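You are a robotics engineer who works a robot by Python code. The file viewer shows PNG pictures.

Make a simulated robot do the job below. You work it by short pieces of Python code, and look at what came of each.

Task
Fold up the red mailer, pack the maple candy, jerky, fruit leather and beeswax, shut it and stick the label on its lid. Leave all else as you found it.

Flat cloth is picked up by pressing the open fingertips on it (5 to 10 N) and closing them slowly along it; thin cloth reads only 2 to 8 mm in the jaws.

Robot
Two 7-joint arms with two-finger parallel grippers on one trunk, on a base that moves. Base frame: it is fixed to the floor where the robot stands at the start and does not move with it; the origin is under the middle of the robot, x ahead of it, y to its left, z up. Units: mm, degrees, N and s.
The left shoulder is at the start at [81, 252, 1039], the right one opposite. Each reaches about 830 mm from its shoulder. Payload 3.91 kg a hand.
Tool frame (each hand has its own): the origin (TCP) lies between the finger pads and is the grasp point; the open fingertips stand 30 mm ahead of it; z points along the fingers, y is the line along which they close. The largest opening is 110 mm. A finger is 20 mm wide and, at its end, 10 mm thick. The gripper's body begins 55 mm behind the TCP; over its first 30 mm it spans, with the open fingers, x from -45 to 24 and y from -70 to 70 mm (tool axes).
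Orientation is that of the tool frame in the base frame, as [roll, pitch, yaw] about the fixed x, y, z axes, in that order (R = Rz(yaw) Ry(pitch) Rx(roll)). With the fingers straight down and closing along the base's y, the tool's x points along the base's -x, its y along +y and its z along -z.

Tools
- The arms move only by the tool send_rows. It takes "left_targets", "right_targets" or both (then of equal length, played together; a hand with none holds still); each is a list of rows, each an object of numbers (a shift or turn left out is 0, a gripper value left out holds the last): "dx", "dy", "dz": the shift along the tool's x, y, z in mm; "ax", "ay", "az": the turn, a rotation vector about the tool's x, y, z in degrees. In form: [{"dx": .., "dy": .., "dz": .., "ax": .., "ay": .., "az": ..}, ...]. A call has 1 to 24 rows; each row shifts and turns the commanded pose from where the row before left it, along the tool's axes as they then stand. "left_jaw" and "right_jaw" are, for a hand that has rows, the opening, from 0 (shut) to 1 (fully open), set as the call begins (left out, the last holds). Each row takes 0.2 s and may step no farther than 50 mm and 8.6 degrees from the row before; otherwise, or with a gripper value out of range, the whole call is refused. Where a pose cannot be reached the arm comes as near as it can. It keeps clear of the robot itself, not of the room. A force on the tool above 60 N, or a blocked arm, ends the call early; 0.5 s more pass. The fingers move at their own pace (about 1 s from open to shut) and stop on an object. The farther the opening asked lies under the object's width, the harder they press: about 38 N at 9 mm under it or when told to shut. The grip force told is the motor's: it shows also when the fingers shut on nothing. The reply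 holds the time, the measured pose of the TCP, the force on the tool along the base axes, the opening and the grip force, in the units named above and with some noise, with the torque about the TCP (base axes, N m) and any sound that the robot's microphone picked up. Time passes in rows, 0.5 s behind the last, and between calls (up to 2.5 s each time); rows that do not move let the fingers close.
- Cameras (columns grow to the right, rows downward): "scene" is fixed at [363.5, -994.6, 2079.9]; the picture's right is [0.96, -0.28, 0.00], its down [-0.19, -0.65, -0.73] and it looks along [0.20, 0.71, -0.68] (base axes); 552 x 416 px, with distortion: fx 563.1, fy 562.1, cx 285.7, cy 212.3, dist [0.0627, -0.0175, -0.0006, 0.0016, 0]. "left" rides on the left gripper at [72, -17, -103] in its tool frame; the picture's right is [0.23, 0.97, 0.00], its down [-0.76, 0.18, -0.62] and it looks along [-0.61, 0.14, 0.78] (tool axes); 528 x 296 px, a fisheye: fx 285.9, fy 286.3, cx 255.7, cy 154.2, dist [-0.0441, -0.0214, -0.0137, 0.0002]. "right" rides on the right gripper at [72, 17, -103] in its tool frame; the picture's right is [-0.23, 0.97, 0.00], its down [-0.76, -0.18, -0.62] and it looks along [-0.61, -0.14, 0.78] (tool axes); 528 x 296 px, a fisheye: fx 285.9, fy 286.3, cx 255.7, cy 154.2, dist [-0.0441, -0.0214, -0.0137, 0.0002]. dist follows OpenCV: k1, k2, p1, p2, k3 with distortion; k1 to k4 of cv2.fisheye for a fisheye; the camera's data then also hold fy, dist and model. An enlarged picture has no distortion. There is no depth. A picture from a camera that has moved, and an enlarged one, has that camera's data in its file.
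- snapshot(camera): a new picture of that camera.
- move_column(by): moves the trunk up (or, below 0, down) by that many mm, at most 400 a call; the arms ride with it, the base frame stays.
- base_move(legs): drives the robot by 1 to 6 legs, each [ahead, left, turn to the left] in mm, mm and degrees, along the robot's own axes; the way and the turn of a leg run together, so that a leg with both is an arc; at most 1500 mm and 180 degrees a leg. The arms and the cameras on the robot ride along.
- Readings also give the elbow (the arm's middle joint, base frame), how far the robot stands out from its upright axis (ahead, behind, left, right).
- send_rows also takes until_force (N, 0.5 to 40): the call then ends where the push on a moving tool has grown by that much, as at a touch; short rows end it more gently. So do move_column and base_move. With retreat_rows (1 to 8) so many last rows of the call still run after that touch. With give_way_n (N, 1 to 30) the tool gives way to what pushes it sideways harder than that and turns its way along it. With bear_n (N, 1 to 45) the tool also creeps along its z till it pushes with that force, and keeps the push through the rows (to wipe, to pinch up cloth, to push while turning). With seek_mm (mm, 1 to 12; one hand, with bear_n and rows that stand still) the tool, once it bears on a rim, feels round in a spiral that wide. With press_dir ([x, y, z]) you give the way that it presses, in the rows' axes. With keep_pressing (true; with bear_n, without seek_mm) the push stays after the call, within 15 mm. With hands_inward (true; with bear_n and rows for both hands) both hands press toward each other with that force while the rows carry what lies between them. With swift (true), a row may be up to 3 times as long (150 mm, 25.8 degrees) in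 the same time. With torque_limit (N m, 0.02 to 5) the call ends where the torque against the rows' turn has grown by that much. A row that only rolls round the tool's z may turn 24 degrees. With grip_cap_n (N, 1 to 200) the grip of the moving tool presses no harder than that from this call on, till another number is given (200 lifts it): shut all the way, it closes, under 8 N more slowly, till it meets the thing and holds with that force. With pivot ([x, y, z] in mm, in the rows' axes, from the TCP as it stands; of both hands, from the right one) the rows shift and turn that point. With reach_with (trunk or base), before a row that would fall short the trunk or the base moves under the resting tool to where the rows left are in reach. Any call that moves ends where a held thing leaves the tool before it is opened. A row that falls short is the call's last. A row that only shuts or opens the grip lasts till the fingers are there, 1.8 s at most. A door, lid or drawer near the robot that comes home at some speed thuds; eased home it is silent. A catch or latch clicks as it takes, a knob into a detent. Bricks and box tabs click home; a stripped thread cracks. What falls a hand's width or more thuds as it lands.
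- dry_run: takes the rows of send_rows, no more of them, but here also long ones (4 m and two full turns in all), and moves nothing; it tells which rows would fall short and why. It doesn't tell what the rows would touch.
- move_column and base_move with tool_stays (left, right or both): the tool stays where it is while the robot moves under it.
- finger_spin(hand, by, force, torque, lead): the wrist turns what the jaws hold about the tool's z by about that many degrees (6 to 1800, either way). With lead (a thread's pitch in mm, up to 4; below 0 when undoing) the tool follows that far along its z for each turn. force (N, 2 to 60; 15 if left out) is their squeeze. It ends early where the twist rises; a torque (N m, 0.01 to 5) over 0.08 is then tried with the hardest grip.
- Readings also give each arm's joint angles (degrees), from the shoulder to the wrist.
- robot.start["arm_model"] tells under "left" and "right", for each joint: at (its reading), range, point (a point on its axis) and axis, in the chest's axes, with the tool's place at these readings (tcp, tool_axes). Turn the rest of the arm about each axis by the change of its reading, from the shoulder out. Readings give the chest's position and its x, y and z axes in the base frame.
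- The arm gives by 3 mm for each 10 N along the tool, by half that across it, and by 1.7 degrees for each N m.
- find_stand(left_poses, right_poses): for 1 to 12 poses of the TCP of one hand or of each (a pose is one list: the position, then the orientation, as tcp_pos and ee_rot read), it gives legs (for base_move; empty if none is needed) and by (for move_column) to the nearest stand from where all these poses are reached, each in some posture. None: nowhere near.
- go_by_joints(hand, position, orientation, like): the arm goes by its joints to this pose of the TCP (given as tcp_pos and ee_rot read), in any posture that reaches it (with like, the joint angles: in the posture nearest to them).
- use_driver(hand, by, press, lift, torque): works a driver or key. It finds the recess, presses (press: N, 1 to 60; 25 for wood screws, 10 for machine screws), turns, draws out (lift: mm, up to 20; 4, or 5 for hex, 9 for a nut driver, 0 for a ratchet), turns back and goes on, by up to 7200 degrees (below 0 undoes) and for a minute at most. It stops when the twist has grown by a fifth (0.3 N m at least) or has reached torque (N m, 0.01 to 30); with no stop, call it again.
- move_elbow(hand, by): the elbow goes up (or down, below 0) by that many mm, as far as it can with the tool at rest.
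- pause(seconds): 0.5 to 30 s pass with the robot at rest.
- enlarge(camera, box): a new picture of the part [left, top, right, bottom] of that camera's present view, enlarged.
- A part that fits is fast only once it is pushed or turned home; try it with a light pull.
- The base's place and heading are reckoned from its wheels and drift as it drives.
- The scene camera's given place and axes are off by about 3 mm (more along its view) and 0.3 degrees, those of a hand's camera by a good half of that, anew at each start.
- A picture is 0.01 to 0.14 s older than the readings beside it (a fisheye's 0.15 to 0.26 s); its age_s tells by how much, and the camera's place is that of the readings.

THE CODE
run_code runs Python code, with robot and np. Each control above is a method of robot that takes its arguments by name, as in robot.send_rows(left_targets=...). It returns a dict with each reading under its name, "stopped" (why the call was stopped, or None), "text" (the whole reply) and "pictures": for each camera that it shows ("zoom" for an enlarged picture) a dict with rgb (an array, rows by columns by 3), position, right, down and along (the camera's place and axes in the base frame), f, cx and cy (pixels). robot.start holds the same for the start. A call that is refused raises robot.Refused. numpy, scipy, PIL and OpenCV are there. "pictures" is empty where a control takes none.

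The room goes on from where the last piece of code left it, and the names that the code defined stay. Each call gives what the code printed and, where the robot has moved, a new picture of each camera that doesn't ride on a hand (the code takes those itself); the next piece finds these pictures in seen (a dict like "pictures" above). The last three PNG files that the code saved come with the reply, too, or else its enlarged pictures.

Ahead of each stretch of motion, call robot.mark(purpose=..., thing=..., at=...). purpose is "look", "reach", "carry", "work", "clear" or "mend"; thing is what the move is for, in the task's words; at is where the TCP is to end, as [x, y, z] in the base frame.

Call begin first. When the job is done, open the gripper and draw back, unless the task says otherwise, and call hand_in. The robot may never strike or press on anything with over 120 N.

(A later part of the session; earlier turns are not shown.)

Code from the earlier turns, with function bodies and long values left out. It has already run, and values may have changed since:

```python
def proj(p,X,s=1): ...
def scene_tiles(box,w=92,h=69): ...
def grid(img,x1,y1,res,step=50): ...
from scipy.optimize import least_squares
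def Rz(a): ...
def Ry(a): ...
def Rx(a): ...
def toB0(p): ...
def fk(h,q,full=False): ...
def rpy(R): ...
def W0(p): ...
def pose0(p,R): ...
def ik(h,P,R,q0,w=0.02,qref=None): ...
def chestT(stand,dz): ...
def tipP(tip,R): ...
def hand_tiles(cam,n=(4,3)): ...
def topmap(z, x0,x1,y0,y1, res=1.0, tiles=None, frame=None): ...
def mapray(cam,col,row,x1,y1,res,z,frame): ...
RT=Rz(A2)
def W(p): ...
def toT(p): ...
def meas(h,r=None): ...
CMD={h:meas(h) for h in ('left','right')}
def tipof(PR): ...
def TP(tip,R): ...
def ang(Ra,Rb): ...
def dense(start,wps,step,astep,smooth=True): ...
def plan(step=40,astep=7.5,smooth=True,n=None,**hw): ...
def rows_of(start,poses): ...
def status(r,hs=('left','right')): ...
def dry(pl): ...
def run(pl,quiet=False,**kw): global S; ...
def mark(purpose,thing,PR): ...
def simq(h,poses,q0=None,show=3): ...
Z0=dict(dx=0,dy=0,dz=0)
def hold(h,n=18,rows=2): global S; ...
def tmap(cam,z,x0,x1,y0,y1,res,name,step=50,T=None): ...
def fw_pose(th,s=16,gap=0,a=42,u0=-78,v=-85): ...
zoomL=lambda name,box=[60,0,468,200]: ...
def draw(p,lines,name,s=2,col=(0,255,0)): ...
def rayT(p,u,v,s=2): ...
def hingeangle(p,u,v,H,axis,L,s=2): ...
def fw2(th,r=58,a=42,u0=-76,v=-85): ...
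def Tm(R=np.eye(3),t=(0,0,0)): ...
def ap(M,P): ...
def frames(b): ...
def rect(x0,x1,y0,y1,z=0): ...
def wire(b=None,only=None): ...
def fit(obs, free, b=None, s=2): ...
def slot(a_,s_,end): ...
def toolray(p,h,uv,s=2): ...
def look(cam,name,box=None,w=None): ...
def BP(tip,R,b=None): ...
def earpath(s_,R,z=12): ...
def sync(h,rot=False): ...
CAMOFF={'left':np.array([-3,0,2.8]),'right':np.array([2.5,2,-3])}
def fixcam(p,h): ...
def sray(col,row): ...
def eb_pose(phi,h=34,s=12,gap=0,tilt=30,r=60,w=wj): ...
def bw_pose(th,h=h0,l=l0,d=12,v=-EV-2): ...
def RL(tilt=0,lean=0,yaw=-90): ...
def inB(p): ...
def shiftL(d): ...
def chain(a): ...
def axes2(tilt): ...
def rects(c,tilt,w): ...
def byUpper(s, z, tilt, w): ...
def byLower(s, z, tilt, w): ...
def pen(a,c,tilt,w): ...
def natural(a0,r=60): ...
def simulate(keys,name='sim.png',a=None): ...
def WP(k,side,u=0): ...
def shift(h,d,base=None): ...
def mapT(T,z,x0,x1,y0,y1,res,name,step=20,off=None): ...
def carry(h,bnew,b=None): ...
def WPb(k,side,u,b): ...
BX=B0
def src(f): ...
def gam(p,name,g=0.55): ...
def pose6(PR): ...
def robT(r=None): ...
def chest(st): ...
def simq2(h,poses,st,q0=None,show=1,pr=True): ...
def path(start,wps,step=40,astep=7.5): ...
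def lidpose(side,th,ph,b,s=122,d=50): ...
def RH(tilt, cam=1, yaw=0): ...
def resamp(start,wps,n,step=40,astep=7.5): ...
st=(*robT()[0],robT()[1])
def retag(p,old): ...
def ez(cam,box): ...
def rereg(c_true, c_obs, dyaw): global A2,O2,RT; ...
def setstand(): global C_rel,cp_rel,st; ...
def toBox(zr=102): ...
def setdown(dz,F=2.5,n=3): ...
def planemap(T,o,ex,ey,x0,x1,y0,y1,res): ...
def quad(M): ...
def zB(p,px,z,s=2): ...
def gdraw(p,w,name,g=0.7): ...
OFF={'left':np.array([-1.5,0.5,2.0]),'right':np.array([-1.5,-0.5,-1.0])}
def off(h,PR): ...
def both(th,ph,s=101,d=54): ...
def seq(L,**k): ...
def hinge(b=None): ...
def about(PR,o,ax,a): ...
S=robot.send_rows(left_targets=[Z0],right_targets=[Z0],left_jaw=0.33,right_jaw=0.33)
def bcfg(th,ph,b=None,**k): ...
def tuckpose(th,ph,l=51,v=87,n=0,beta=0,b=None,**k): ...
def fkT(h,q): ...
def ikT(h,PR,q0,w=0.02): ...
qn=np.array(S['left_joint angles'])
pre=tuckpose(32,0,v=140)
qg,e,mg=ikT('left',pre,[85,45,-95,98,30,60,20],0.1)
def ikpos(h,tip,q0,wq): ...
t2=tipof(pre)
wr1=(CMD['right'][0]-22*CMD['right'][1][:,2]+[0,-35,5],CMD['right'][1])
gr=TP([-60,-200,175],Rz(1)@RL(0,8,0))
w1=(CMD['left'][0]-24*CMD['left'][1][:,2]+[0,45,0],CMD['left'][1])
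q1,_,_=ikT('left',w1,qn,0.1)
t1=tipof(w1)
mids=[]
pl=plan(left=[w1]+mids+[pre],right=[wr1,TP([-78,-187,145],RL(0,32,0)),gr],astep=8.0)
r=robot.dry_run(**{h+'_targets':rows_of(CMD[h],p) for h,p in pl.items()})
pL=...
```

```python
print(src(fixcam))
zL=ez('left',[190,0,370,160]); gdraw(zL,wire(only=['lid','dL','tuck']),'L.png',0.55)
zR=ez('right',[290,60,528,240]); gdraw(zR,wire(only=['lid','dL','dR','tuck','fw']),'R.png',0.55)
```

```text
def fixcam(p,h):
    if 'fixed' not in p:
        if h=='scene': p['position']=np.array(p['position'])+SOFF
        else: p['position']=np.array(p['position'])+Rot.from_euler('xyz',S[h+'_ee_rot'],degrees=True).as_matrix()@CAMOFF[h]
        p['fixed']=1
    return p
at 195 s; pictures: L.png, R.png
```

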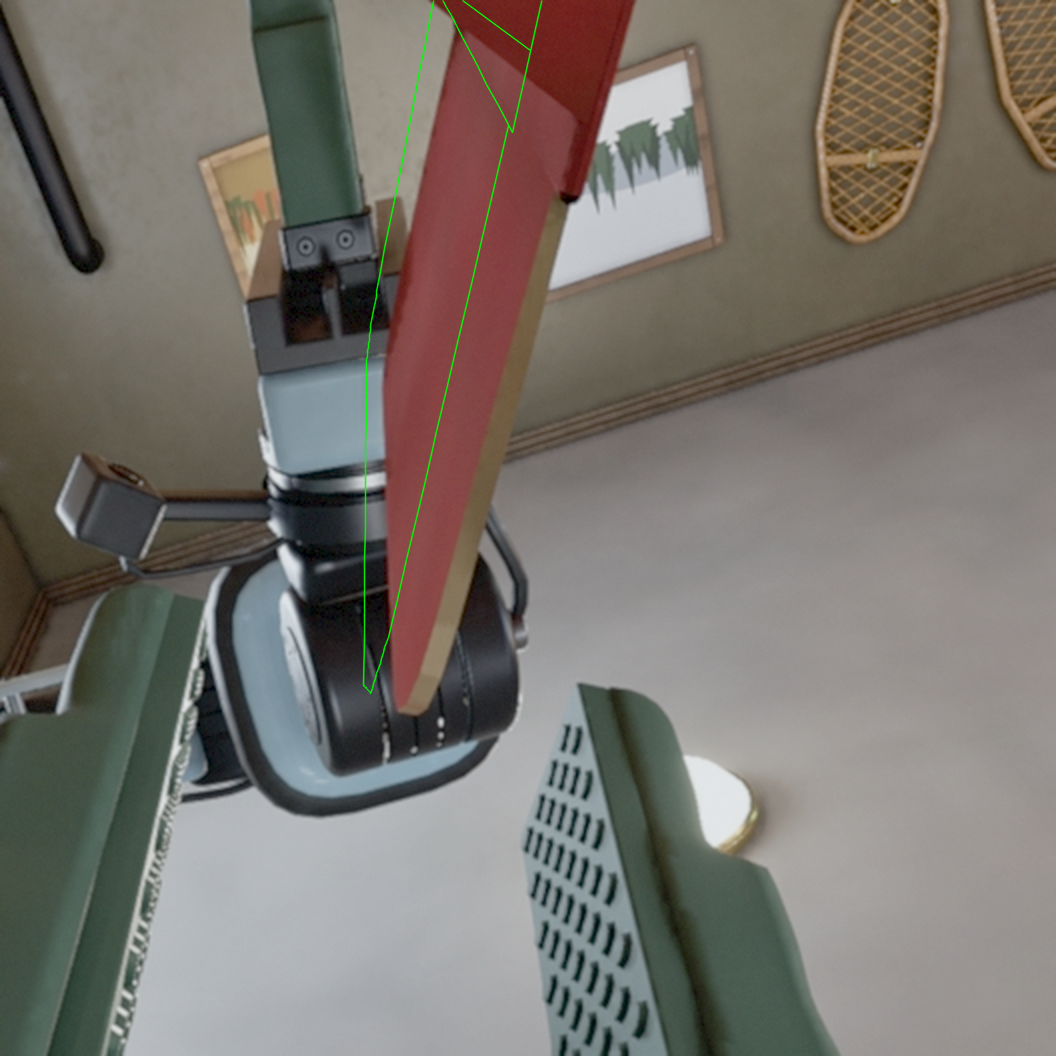

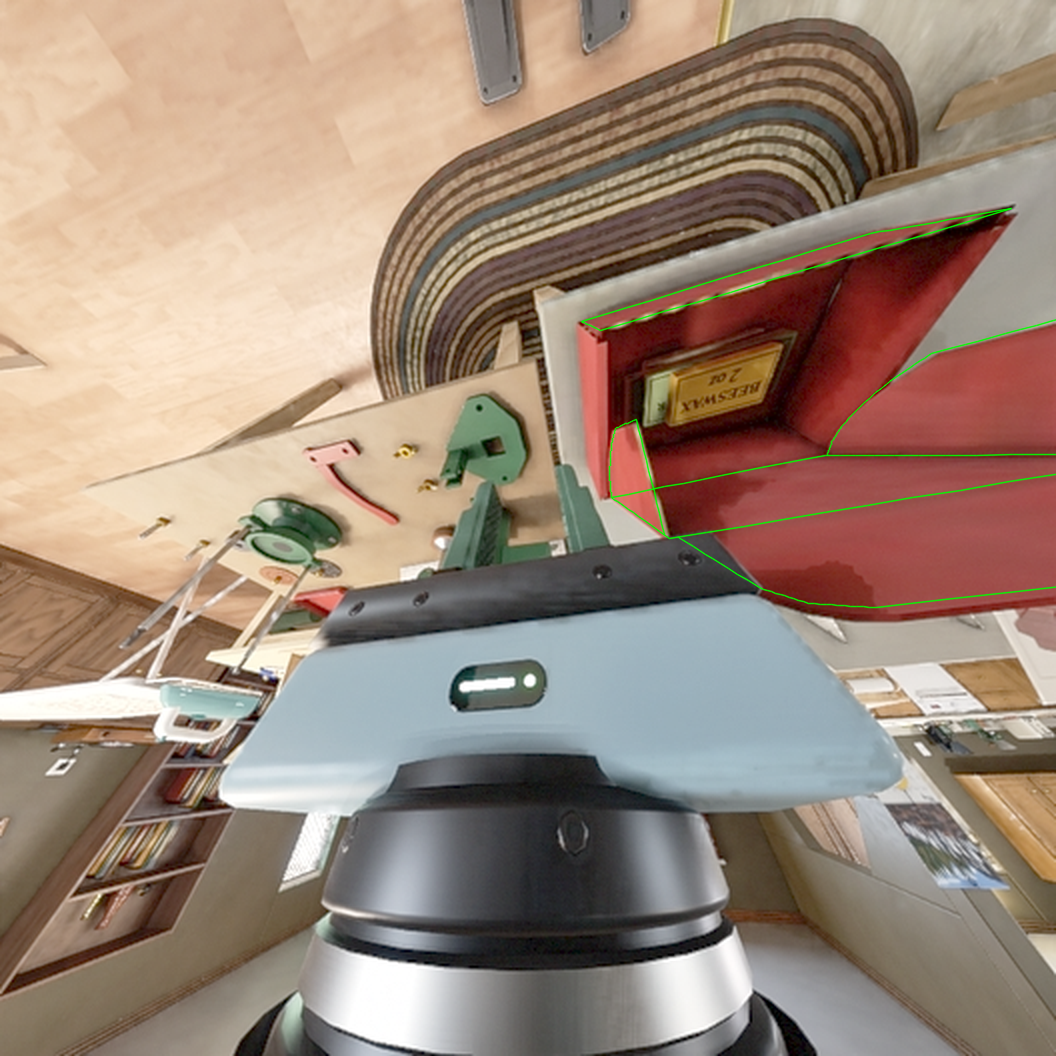

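```python
P,R=meas('left')
for px in ((203,600),(580,684),(523,848)):
    o,d=rayT(zL,*px); ot=R.T@(o-P); dt=R.T@d; print(px,(ot+dt*(30-ot[2])/dt[2]).round(1))
print('y axis',R[:,1].round(2))
gdraw(pL,[],'a.png',0.55)
obs=[(zL,'lid',[148,107.2,0],(571,196)),(zL,'tuck',[[0,102.5,0],[55,102.5,0]],(520,340)),(zL,'tuck',[[0,102.5,0],[55,102.5,0]],(455,585)),(zL,'dL',[141,0,0],(585,122)),
     (zL,'dL',[[141,0,0],[117,70,0]],(470,32)),(zL,'lid',[148,-107.2,1.5],(468,-20)) ][:5]+[(pL,'dL',[117,70,0],(440,268)),(zL,'tuck',[[74,-80,1.5],[74,80,1.5]],(388,500))]
b1=fit(obs,['u','v','z','tuck']); b2=fit(obs,['lid','v','z','tuck'])
gdraw(zL,wire(b1,only=['lid','dL','tuck']),'L.png',0.55); gdraw(pL,wire(b1,only=['lid','dL','tuck','fw','sL']),'a.png',0.55)
```

```text
(203, 600) [ 10.  -20.5  30. ]
(580, 684) [ 9.7 18.4 30. ]
(523, 848) [-10.8  18.5  30. ]
y axis [0.85 0.02 0.53]
{'u': -28.3, 'v': -11.3, 'z': 7.9, 'tuck': 1.2} rms 1.35
{'lid': 27.5, 'v': -10.2, 'z': 4.8, 'tuck': 2.7} rms 2.0
at 195 s; pictures: L.png, a.png
```

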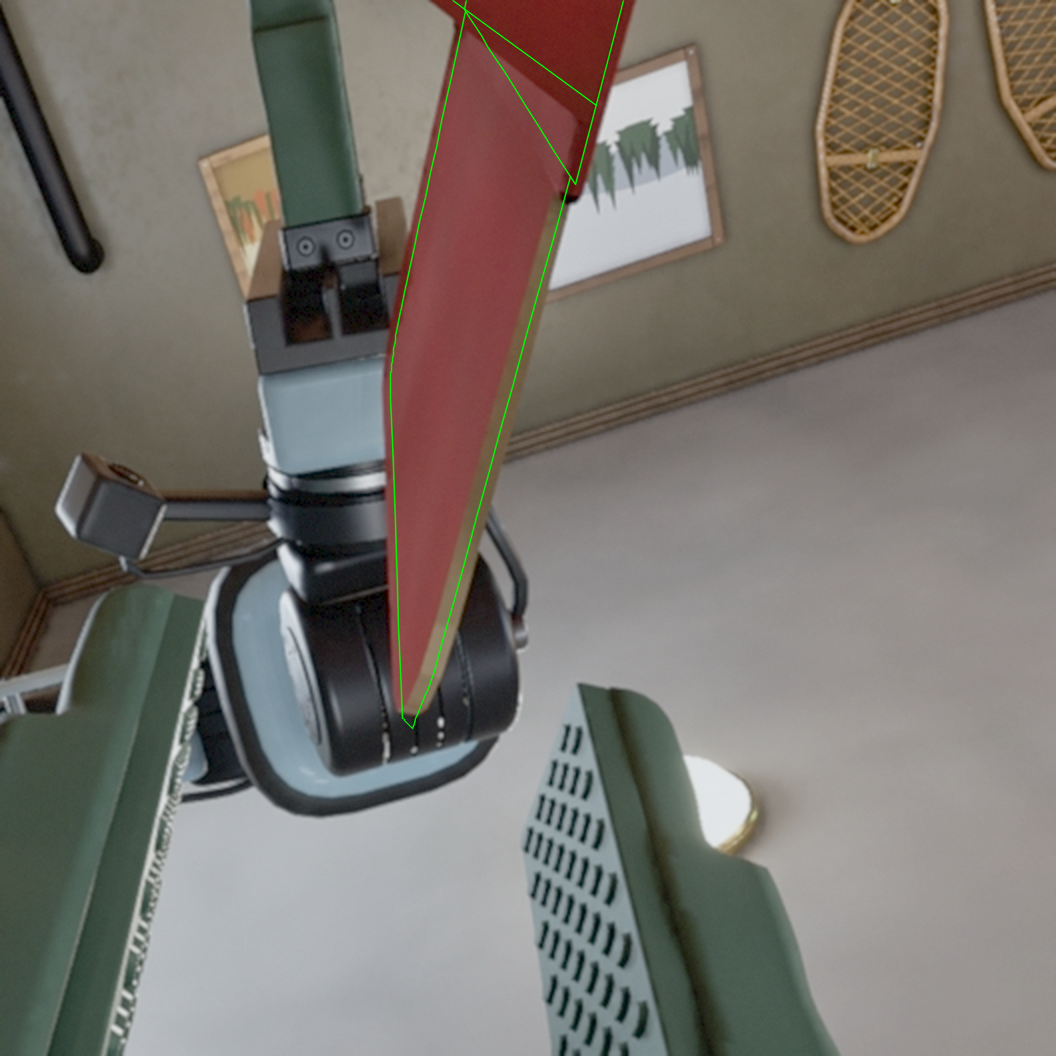

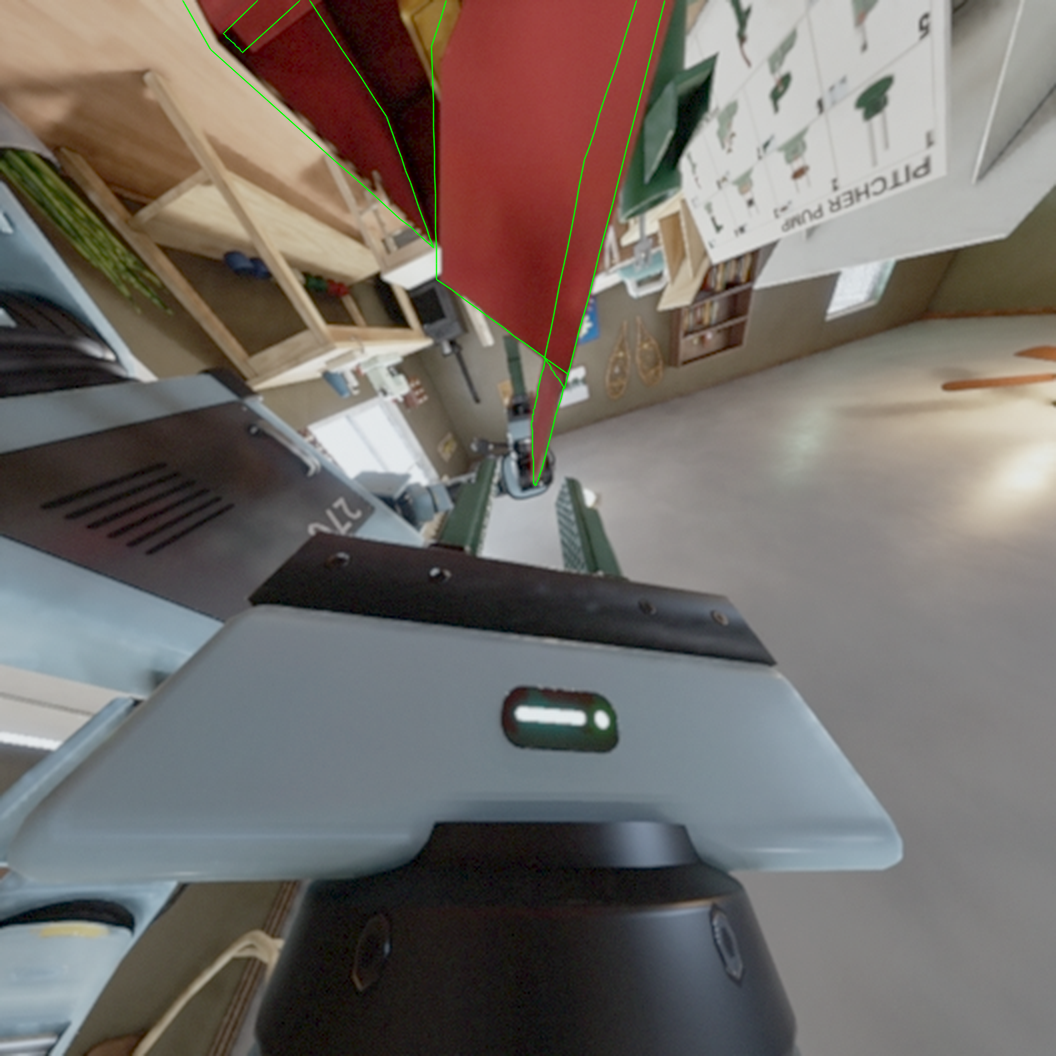

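```python
BL=dict(b1); OFF['left']=np.array([-1.5,-0.4,-1.0])
def tp(th,ph,**k): return off('left',tuckpose(th,ph,b=BL,**k))
g=tp(32,1); mark('reach','red mailer: tuck flap',g)
run(plan(left=[tp(32,1,v=112),g],step=25),quiet=True)
S=robot.send_rows(left_targets=[Z0],left_jaw=0.0,grip_cap_n=34); status(S,('left',))
zL=ez('left',[190,0,370,160]); gdraw(zL,wire(bcfg(32,1,BL),only=['lid','dL','tuck']),'L.png',0.55)
```

```text
left: tip [-60.5  75.  255. ] z-dir [ 0.02 -1.    0.  ] dev [1.  0.4 0.5] 0.4deg F [ 0.3 -0.2  0.8] M [ 0.1   0.07 -0.06] w 1.8 g 37.9 q [78, 51, -80, 96, -10, 49, 44]
 t 197.8 stopped: None ["left joints allow a turn about the tool's z of: [250.0, -170.0]", 'stops so far: 1']
at 198 s; pictures: scene, L.png
```

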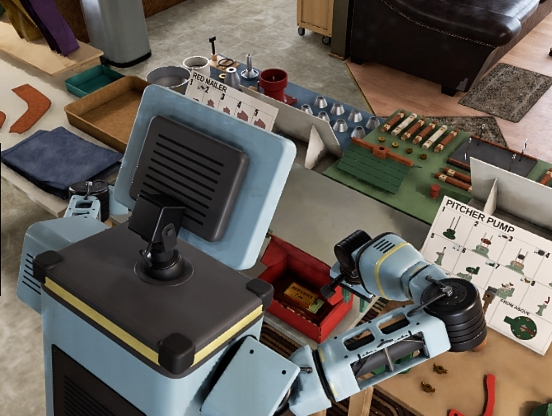

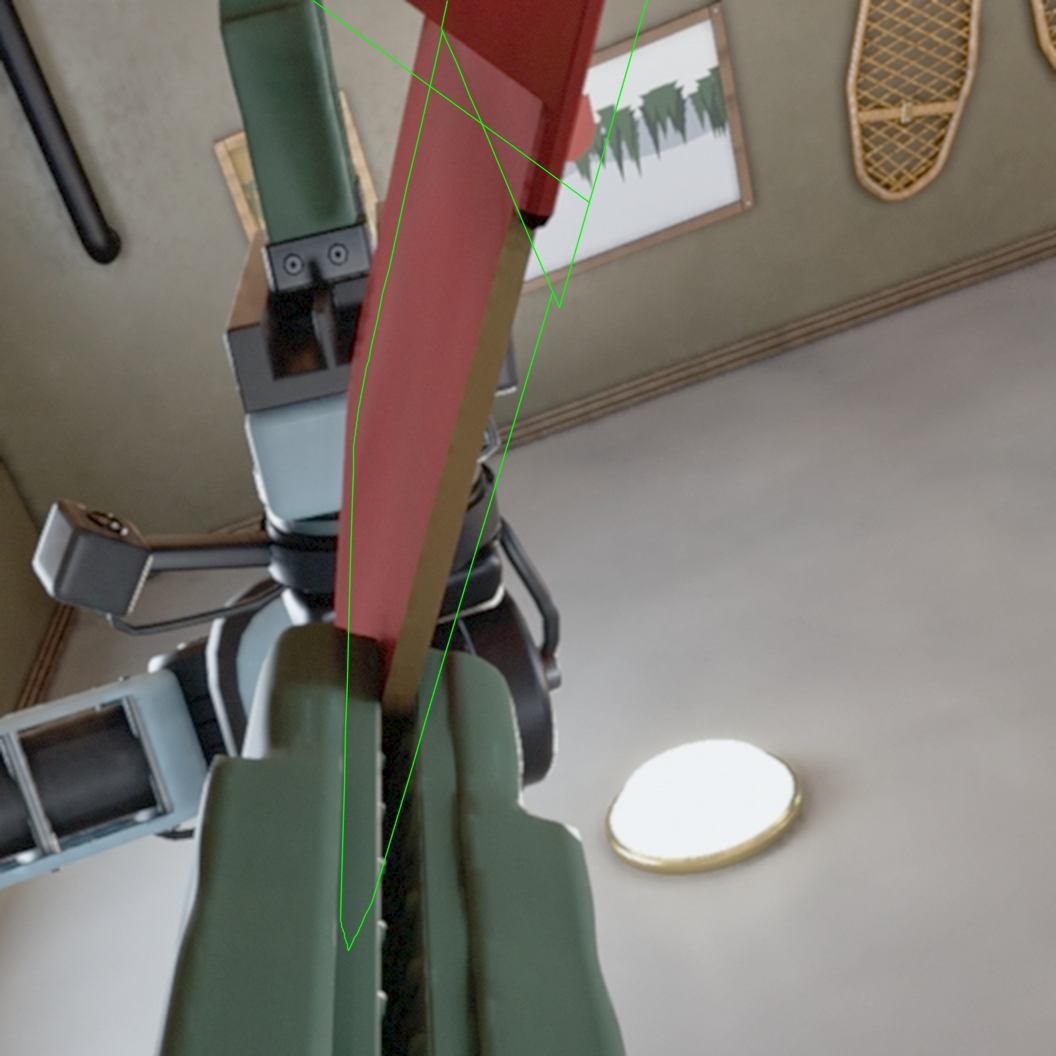

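```python
def toolray(p,px,h='left'):
    P,R=meas(h); o,d=rayT(p,*px); return R.T@(o-P),R.T@d
def at_(p,px,ax,val,h='left'):
    o,d=toolray(p,px,h); return (o+d*(val-o[ax])/d[ax]).round(1)
e=at_(zL,(400,708),0,10); print('edge at finger top',e,' tips',at_(zL,(430,650),0,10),at_(zL,(383,640),0,10),' step',at_(zL,(520,808),0,10))
for zz in (e[2]-4.7,):
    print('lid corner',at_(zL,(538,220),2,zz),'tuck start',at_(zL,(522,212),2,e[2]),'dL start',at_(zL,(556,108),2,zz))
pL=look('left','a.png',w=wire(bcfg(32,1,BL),only=['lid','dL','tuck','fw','sL']))
pR=look('right','R.png',w=wire(bcfg(32,1,BX),only=['lid','dL','dR','tuck','fw','sL']))
```

```text
edge at finger top [10.  -0.5 23.1]  tips [10.   3.1 37.7] [10.  -2.1 37.7]  step [10.  10.5  8.7]
lid corner [54.7 -0.8 18.4] tuck start [54.2 -1.5 23.1] dL start [61.9 -1.7 18.4]
at 198 s; pictures: a.png, R.png
```

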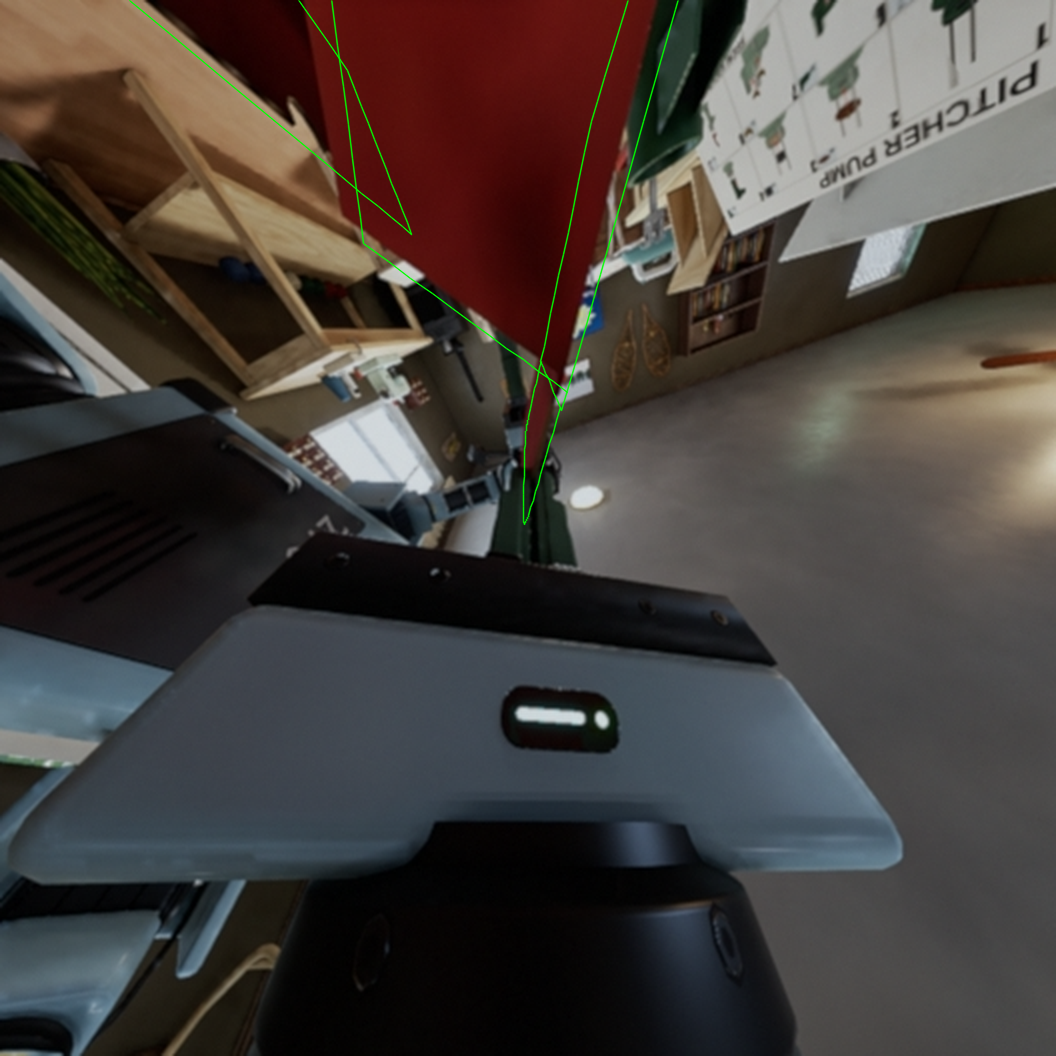

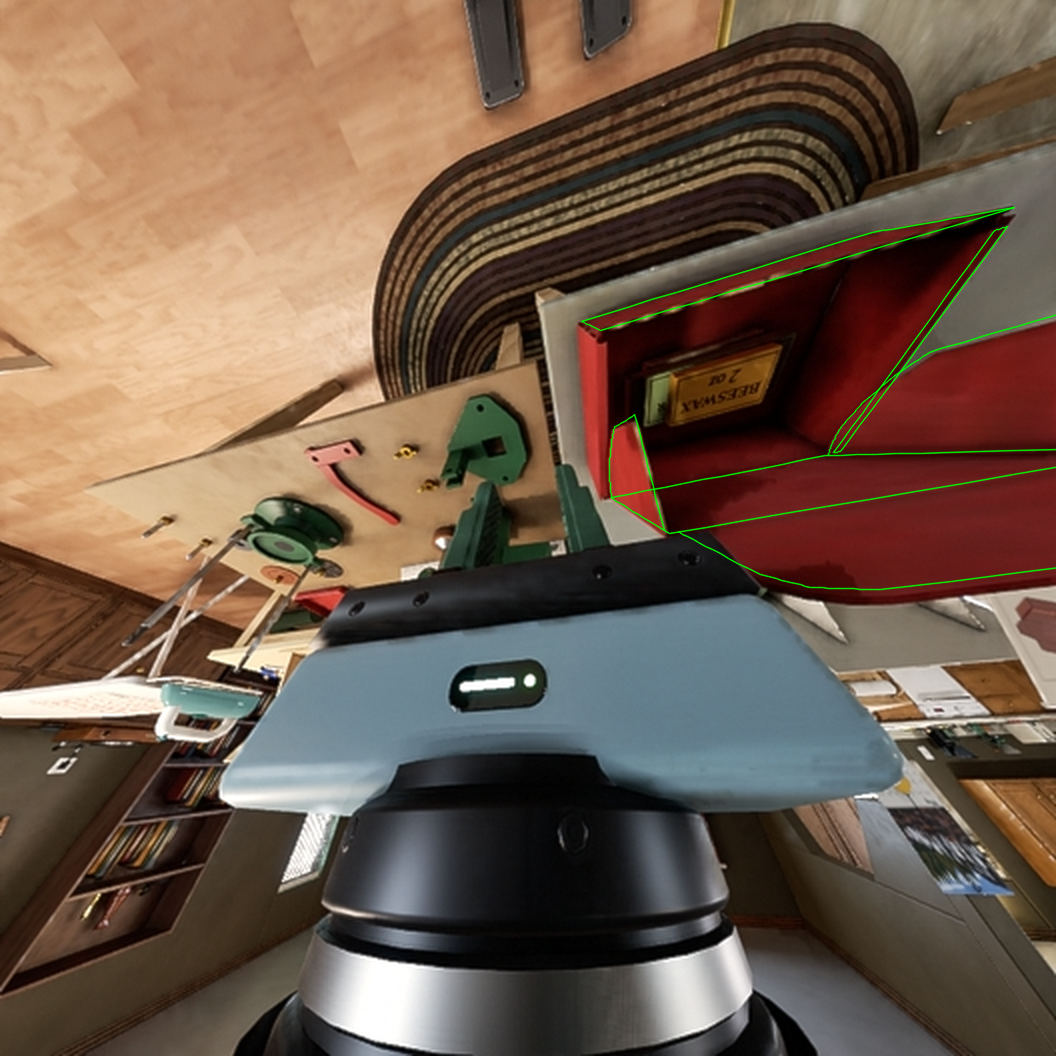

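```python
r=robot.snapshot(camera='left'); print([k for k in r.keys()]); p=r['pictures']['left']
P,R=meas('left')
print('cam in tool (S):',(R.T@(toT(p['position'])-P)).round(1), 'along',(R.T@RT.T@np.array(p['along'])).round(3),'right',(R.T@RT.T@np.array(p['right'])).round(3))
print('zL cam in tool',(R.T@(toT(zL['position'])-P)).round(1),zL['f'],zL['cx'],zL['cy'],(R.T@RT.T@np.array(zL['along'])).round(3))
z2=ez('left',[190,0,370,160]); print((R.T@(toT(z2['position'])-P)).round(1),(R.T@RT.T@np.array(z2['along'])).round(3),z2['f'])
for px in ((383,640),(430,650)): print(at_(zL,px,2,30),at_(z2,px,2,30))
print(r['text'])
```

```text
['stopped', 'text', 'taken', 'pictures']
cam in tool (S): [  75.4  -18.2 -102.8] along [-0.607  0.143  0.782] right [ 0.227  0.974 -0.002]
zL cam in tool [  72.4  -18.2 -100. ] 696.6 185.5 486.9 [-0.607  0.143  0.782]
[  72.4  -18.2 -100. ] [-0.607  0.143  0.782] 696.6
[13.5 -3.  30. ] [13.5 -3.  30. ]
[13.5  1.9 30. ] [13.5  1.9 30. ]
taken
at 198 s; pictures: 492_zoom.png
```

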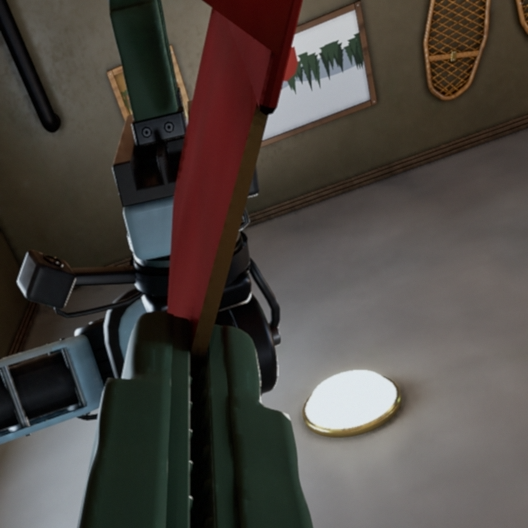

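```python
CAMT={'left':(np.array([72,-17,-103.]),np.array([0.227,0.974,0]),np.array([-0.607,0.143,0.782])),'right':(np.array([72,17,-103.]),np.array([-0.227,0.974,0]),np.array([-0.607,-0.143,0.782]))}
def handpose(p,h):
    c,r_,a_=CAMT[h]; r_=r_/np.linalg.norm(r_); a_=a_-r_*(a_@r_); a_/=np.linalg.norm(a_); Ct=np.stack([r_,np.cross(a_,r_),a_],1)
    Cw=RT.T@np.stack([p['right'],p['down'],p['along']],1); R=Cw@Ct.T
    return toT(p['position'])-R@(c+CAMOFF[h]),R
def toolray(p,px,h='left'):
    P,R=handpose(p,h); o,d=rayT(p,*px); return R.T@(o-P),R.T@d
HP=handpose(zL,'left'); print('hand by picture',tipof(HP).round(1),'by reading',tipof(meas('left')).round(1),'cmd',tipof(CMD['left']).round(1),ang(HP[1],meas('left')[1]))
print('R:',tipof(handpose(pR,'right')).round(1),tipof(meas('right')).round(1))
e=at_(zL,(400,708),0,10); print('edge',e,' tips',at_(zL,(430,650),0,10),at_(zL,(383,640),0,10),' step',at_(zL,(520,808),0,10))
zz=e[2]-4.7; print('lid corner',at_(zL,(538,220),2,zz),'tuck start',at_(zL,(522,212),2,e[2]),'dL start',at_(zL,(556,108),2,zz))
```

```text
hand by picture [-59.4  74.8 251.6] by reading [-60.5  75.  255. ] cmd [-61.4  74.7 254.4] 0.10221544313088016
R: [ -59.1 -198.3  175. ] [ -59.1 -199.5  175.5]
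edge [10.  -0.5 16.1]  tips [10.   2.8 29.9] [10.  -2.1 29.8]  step [10.   9.9  2.5]
lid corner [52.3 -0.9 11.4] tuck start [51.8 -1.5 16.1] dL start [59.1 -1.7 11.4]
at 198 s; pictures: none, as the robot has not moved
```

```python
S=robot.pause(seconds=0.6); status(S)
pL=ez('left',[0,0,528,296]); print(tipof(handpose(pL,'left')).round(1))
gdraw(pL,wire(bcfg(31.5,1,BX),only=['lid','dL','tuck','fw','sL']),'a.png',0.6)
```

```text
left: tip [-60.6  75.1 255. ] z-dir [ 0.02 -1.    0.  ] dev [0.9 0.4 0.5] 0.4deg F [-0.7  0.   0.5] M [ 0.09  0.   -0.08] w 1.8 g 37.9 q [78, 51, -80, 96, -10, 49, 44]
 right: tip [ -59.  -199.3  175.5] z-dir [ 0.14  0.   -0.99] dev [1.1 0.7 0.5] 0.2deg F [ 0.6  0.5 -0.5] M [-0.01 -0.01 -0.01] w 36.2 g 0.2 q [128, 40, -121, 115, 90, -66, 75]
 t 198.4 stopped: None ['stops so far: 1']
[-59.4  74.7 251.6]
at 198 s; pictures: scene, a.png
```

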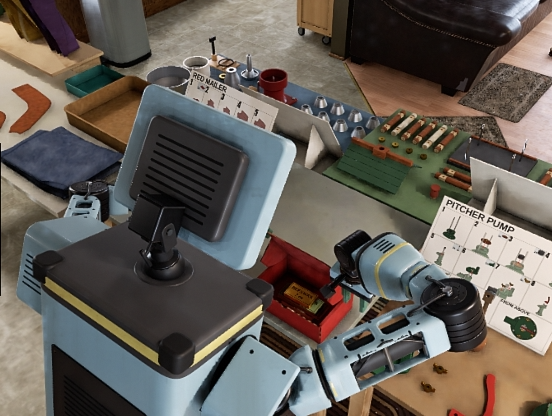

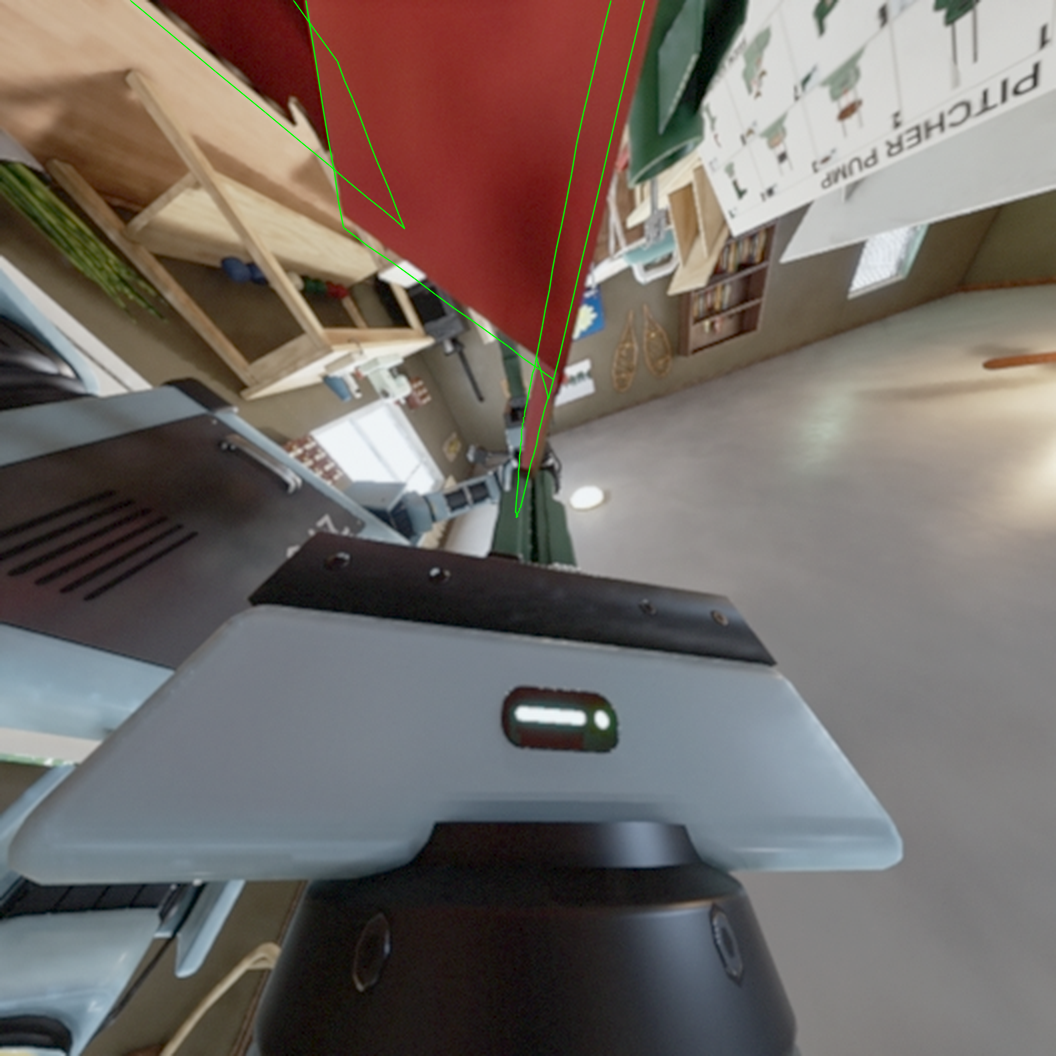

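```python
C0=CMD['left']; AXV=Rz(1.2)@np.array([0,1.,0])
crease0=C0[0]+C0[1]@[52,-1,12]; hinge0=crease0+Rz(1.2)@np.array([148*np.sin(np.radians(31)),0,-148*np.cos(np.radians(31))]); print(crease0,hinge0)
def tk(th,ph,d=(0,0,0)):
    P=about(about(C0,crease0,AXV,-(ph-2)),hinge0,AXV,-(th-31)); return (P[0]+Rz(1.2)@np.array(d,float),P[1])
wl=[tk(*x) for x in ((35,6),(39,13),(42,20),(44.5,28),(46.5,38),(48,48),(49,58),(50,68),(50.5,78),(51,90))]
Ls=path(CMD['left'],wl,step=25,astep=7); n=len(Ls); k=int(0.42*n)
gr=TP([-32,-45,172],Rz(1.2)@RL(0,8,0))
Rs=[CMD['right']]*k+resamp(CMD['right'],[TP([-42,-125,185],gr[1]),gr],n-k)
pl={'left':Ls,'right':Rs}; print(n); dry(pl)
mark('work','red mailer: tuck flap',Ls[-1])
run(pl,right_jaw=0.0)
bb=bcfg(51,90,BX)
pL=ez('left',[0,0,528,296]); pR=ez('right',[0,0,528,296]); print(tipof(handpose(pL,'left')).round(1),tipof(handpose(pR,'right')).round(1))
gdraw(pL,wire(bb,only=['lid','dL','tuck','fw','sL']),'L.png',0.6); gdraw(pR,wire(bb,only=['lid','tuck','fw','sL','sR']),'R.png',0.7)
```

```text
[-34.33977563  93.22183598 210.22817795] [41.86914192 94.81818523 83.36741744]
16
dry 16 every row is in reach
 left: tip [-104.9   75.6  135.7] z-dir [ 0.02 -1.   -0.  ] dev [ 1.5  1.9 -0.9] 0.5deg F [0.2 0.5 0.3] M [ 0.2   0.22 -0.04] w 1.8 g 37.8 q [47, 44, -54, 91, -32, 56, -63]
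 right: tip [-33.3 -42.7 171.8] z-dir [ 0.14  0.   -0.99] dev [-1.2  2.3 -0.2] 0.3deg F [0.6 0.  0.3] M [-0.02 -0.02  0.01] w 0.0 g 29.9 q [122, 14, -115, 95, 96, -67, 80]
 t 202.1 stopped: None ["left joints allow a turn about the tool's z of: [130.0, -290.0]", "right joints allow a turn about the tool's z of: [90.0, -250.0]", 'stops so far: 1']
[-103.8   75.   135.3] [-33.6 -43.7 172.2]
at 202 s; pictures: scene, L.png, R.png
```

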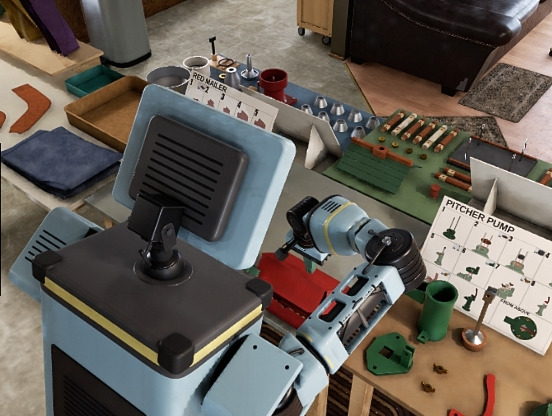

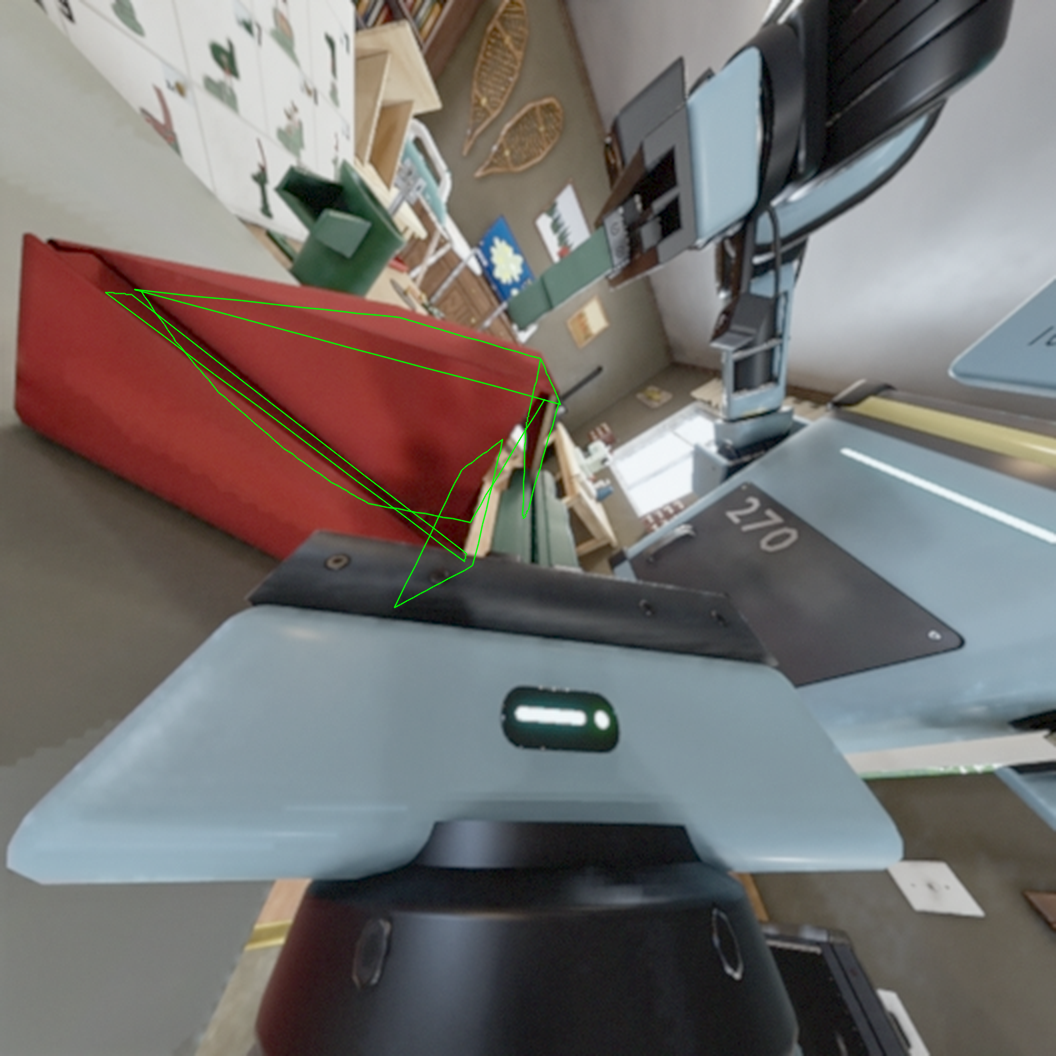

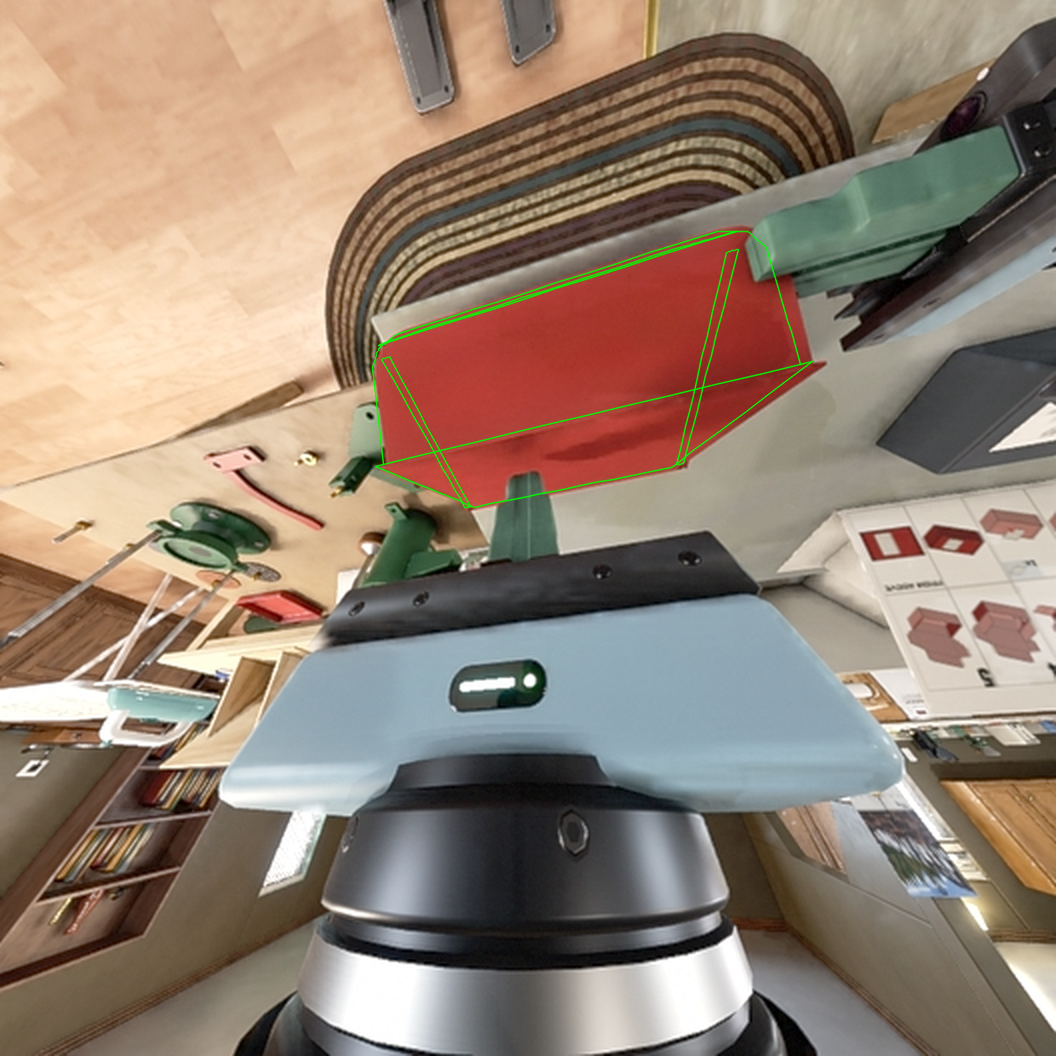

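```python
S=robot.pause(seconds=0.5)
zL=ez('left',[160,10,340,190]); zL2=ez('left',[0,0,200,150]); zR=ez('right',[130,0,460,160]); 
gdraw(zL,[],'L.png',0.6); gdraw(zL2,[],'a.png',0.6); gdraw(zR,[],'R.png',0.7)
pL=ez('left',[0,0,528,296]); pR=ez('right',[0,0,528,296]); print(tipof(handpose(pL,'left')).round(1),tipof(meas('left')).round(1))
```

```text
[-103.9   75.   135.3] [-105.1   75.6  135.7]
at 203 s; pictures: scene, L.png, a.png, R.png
```

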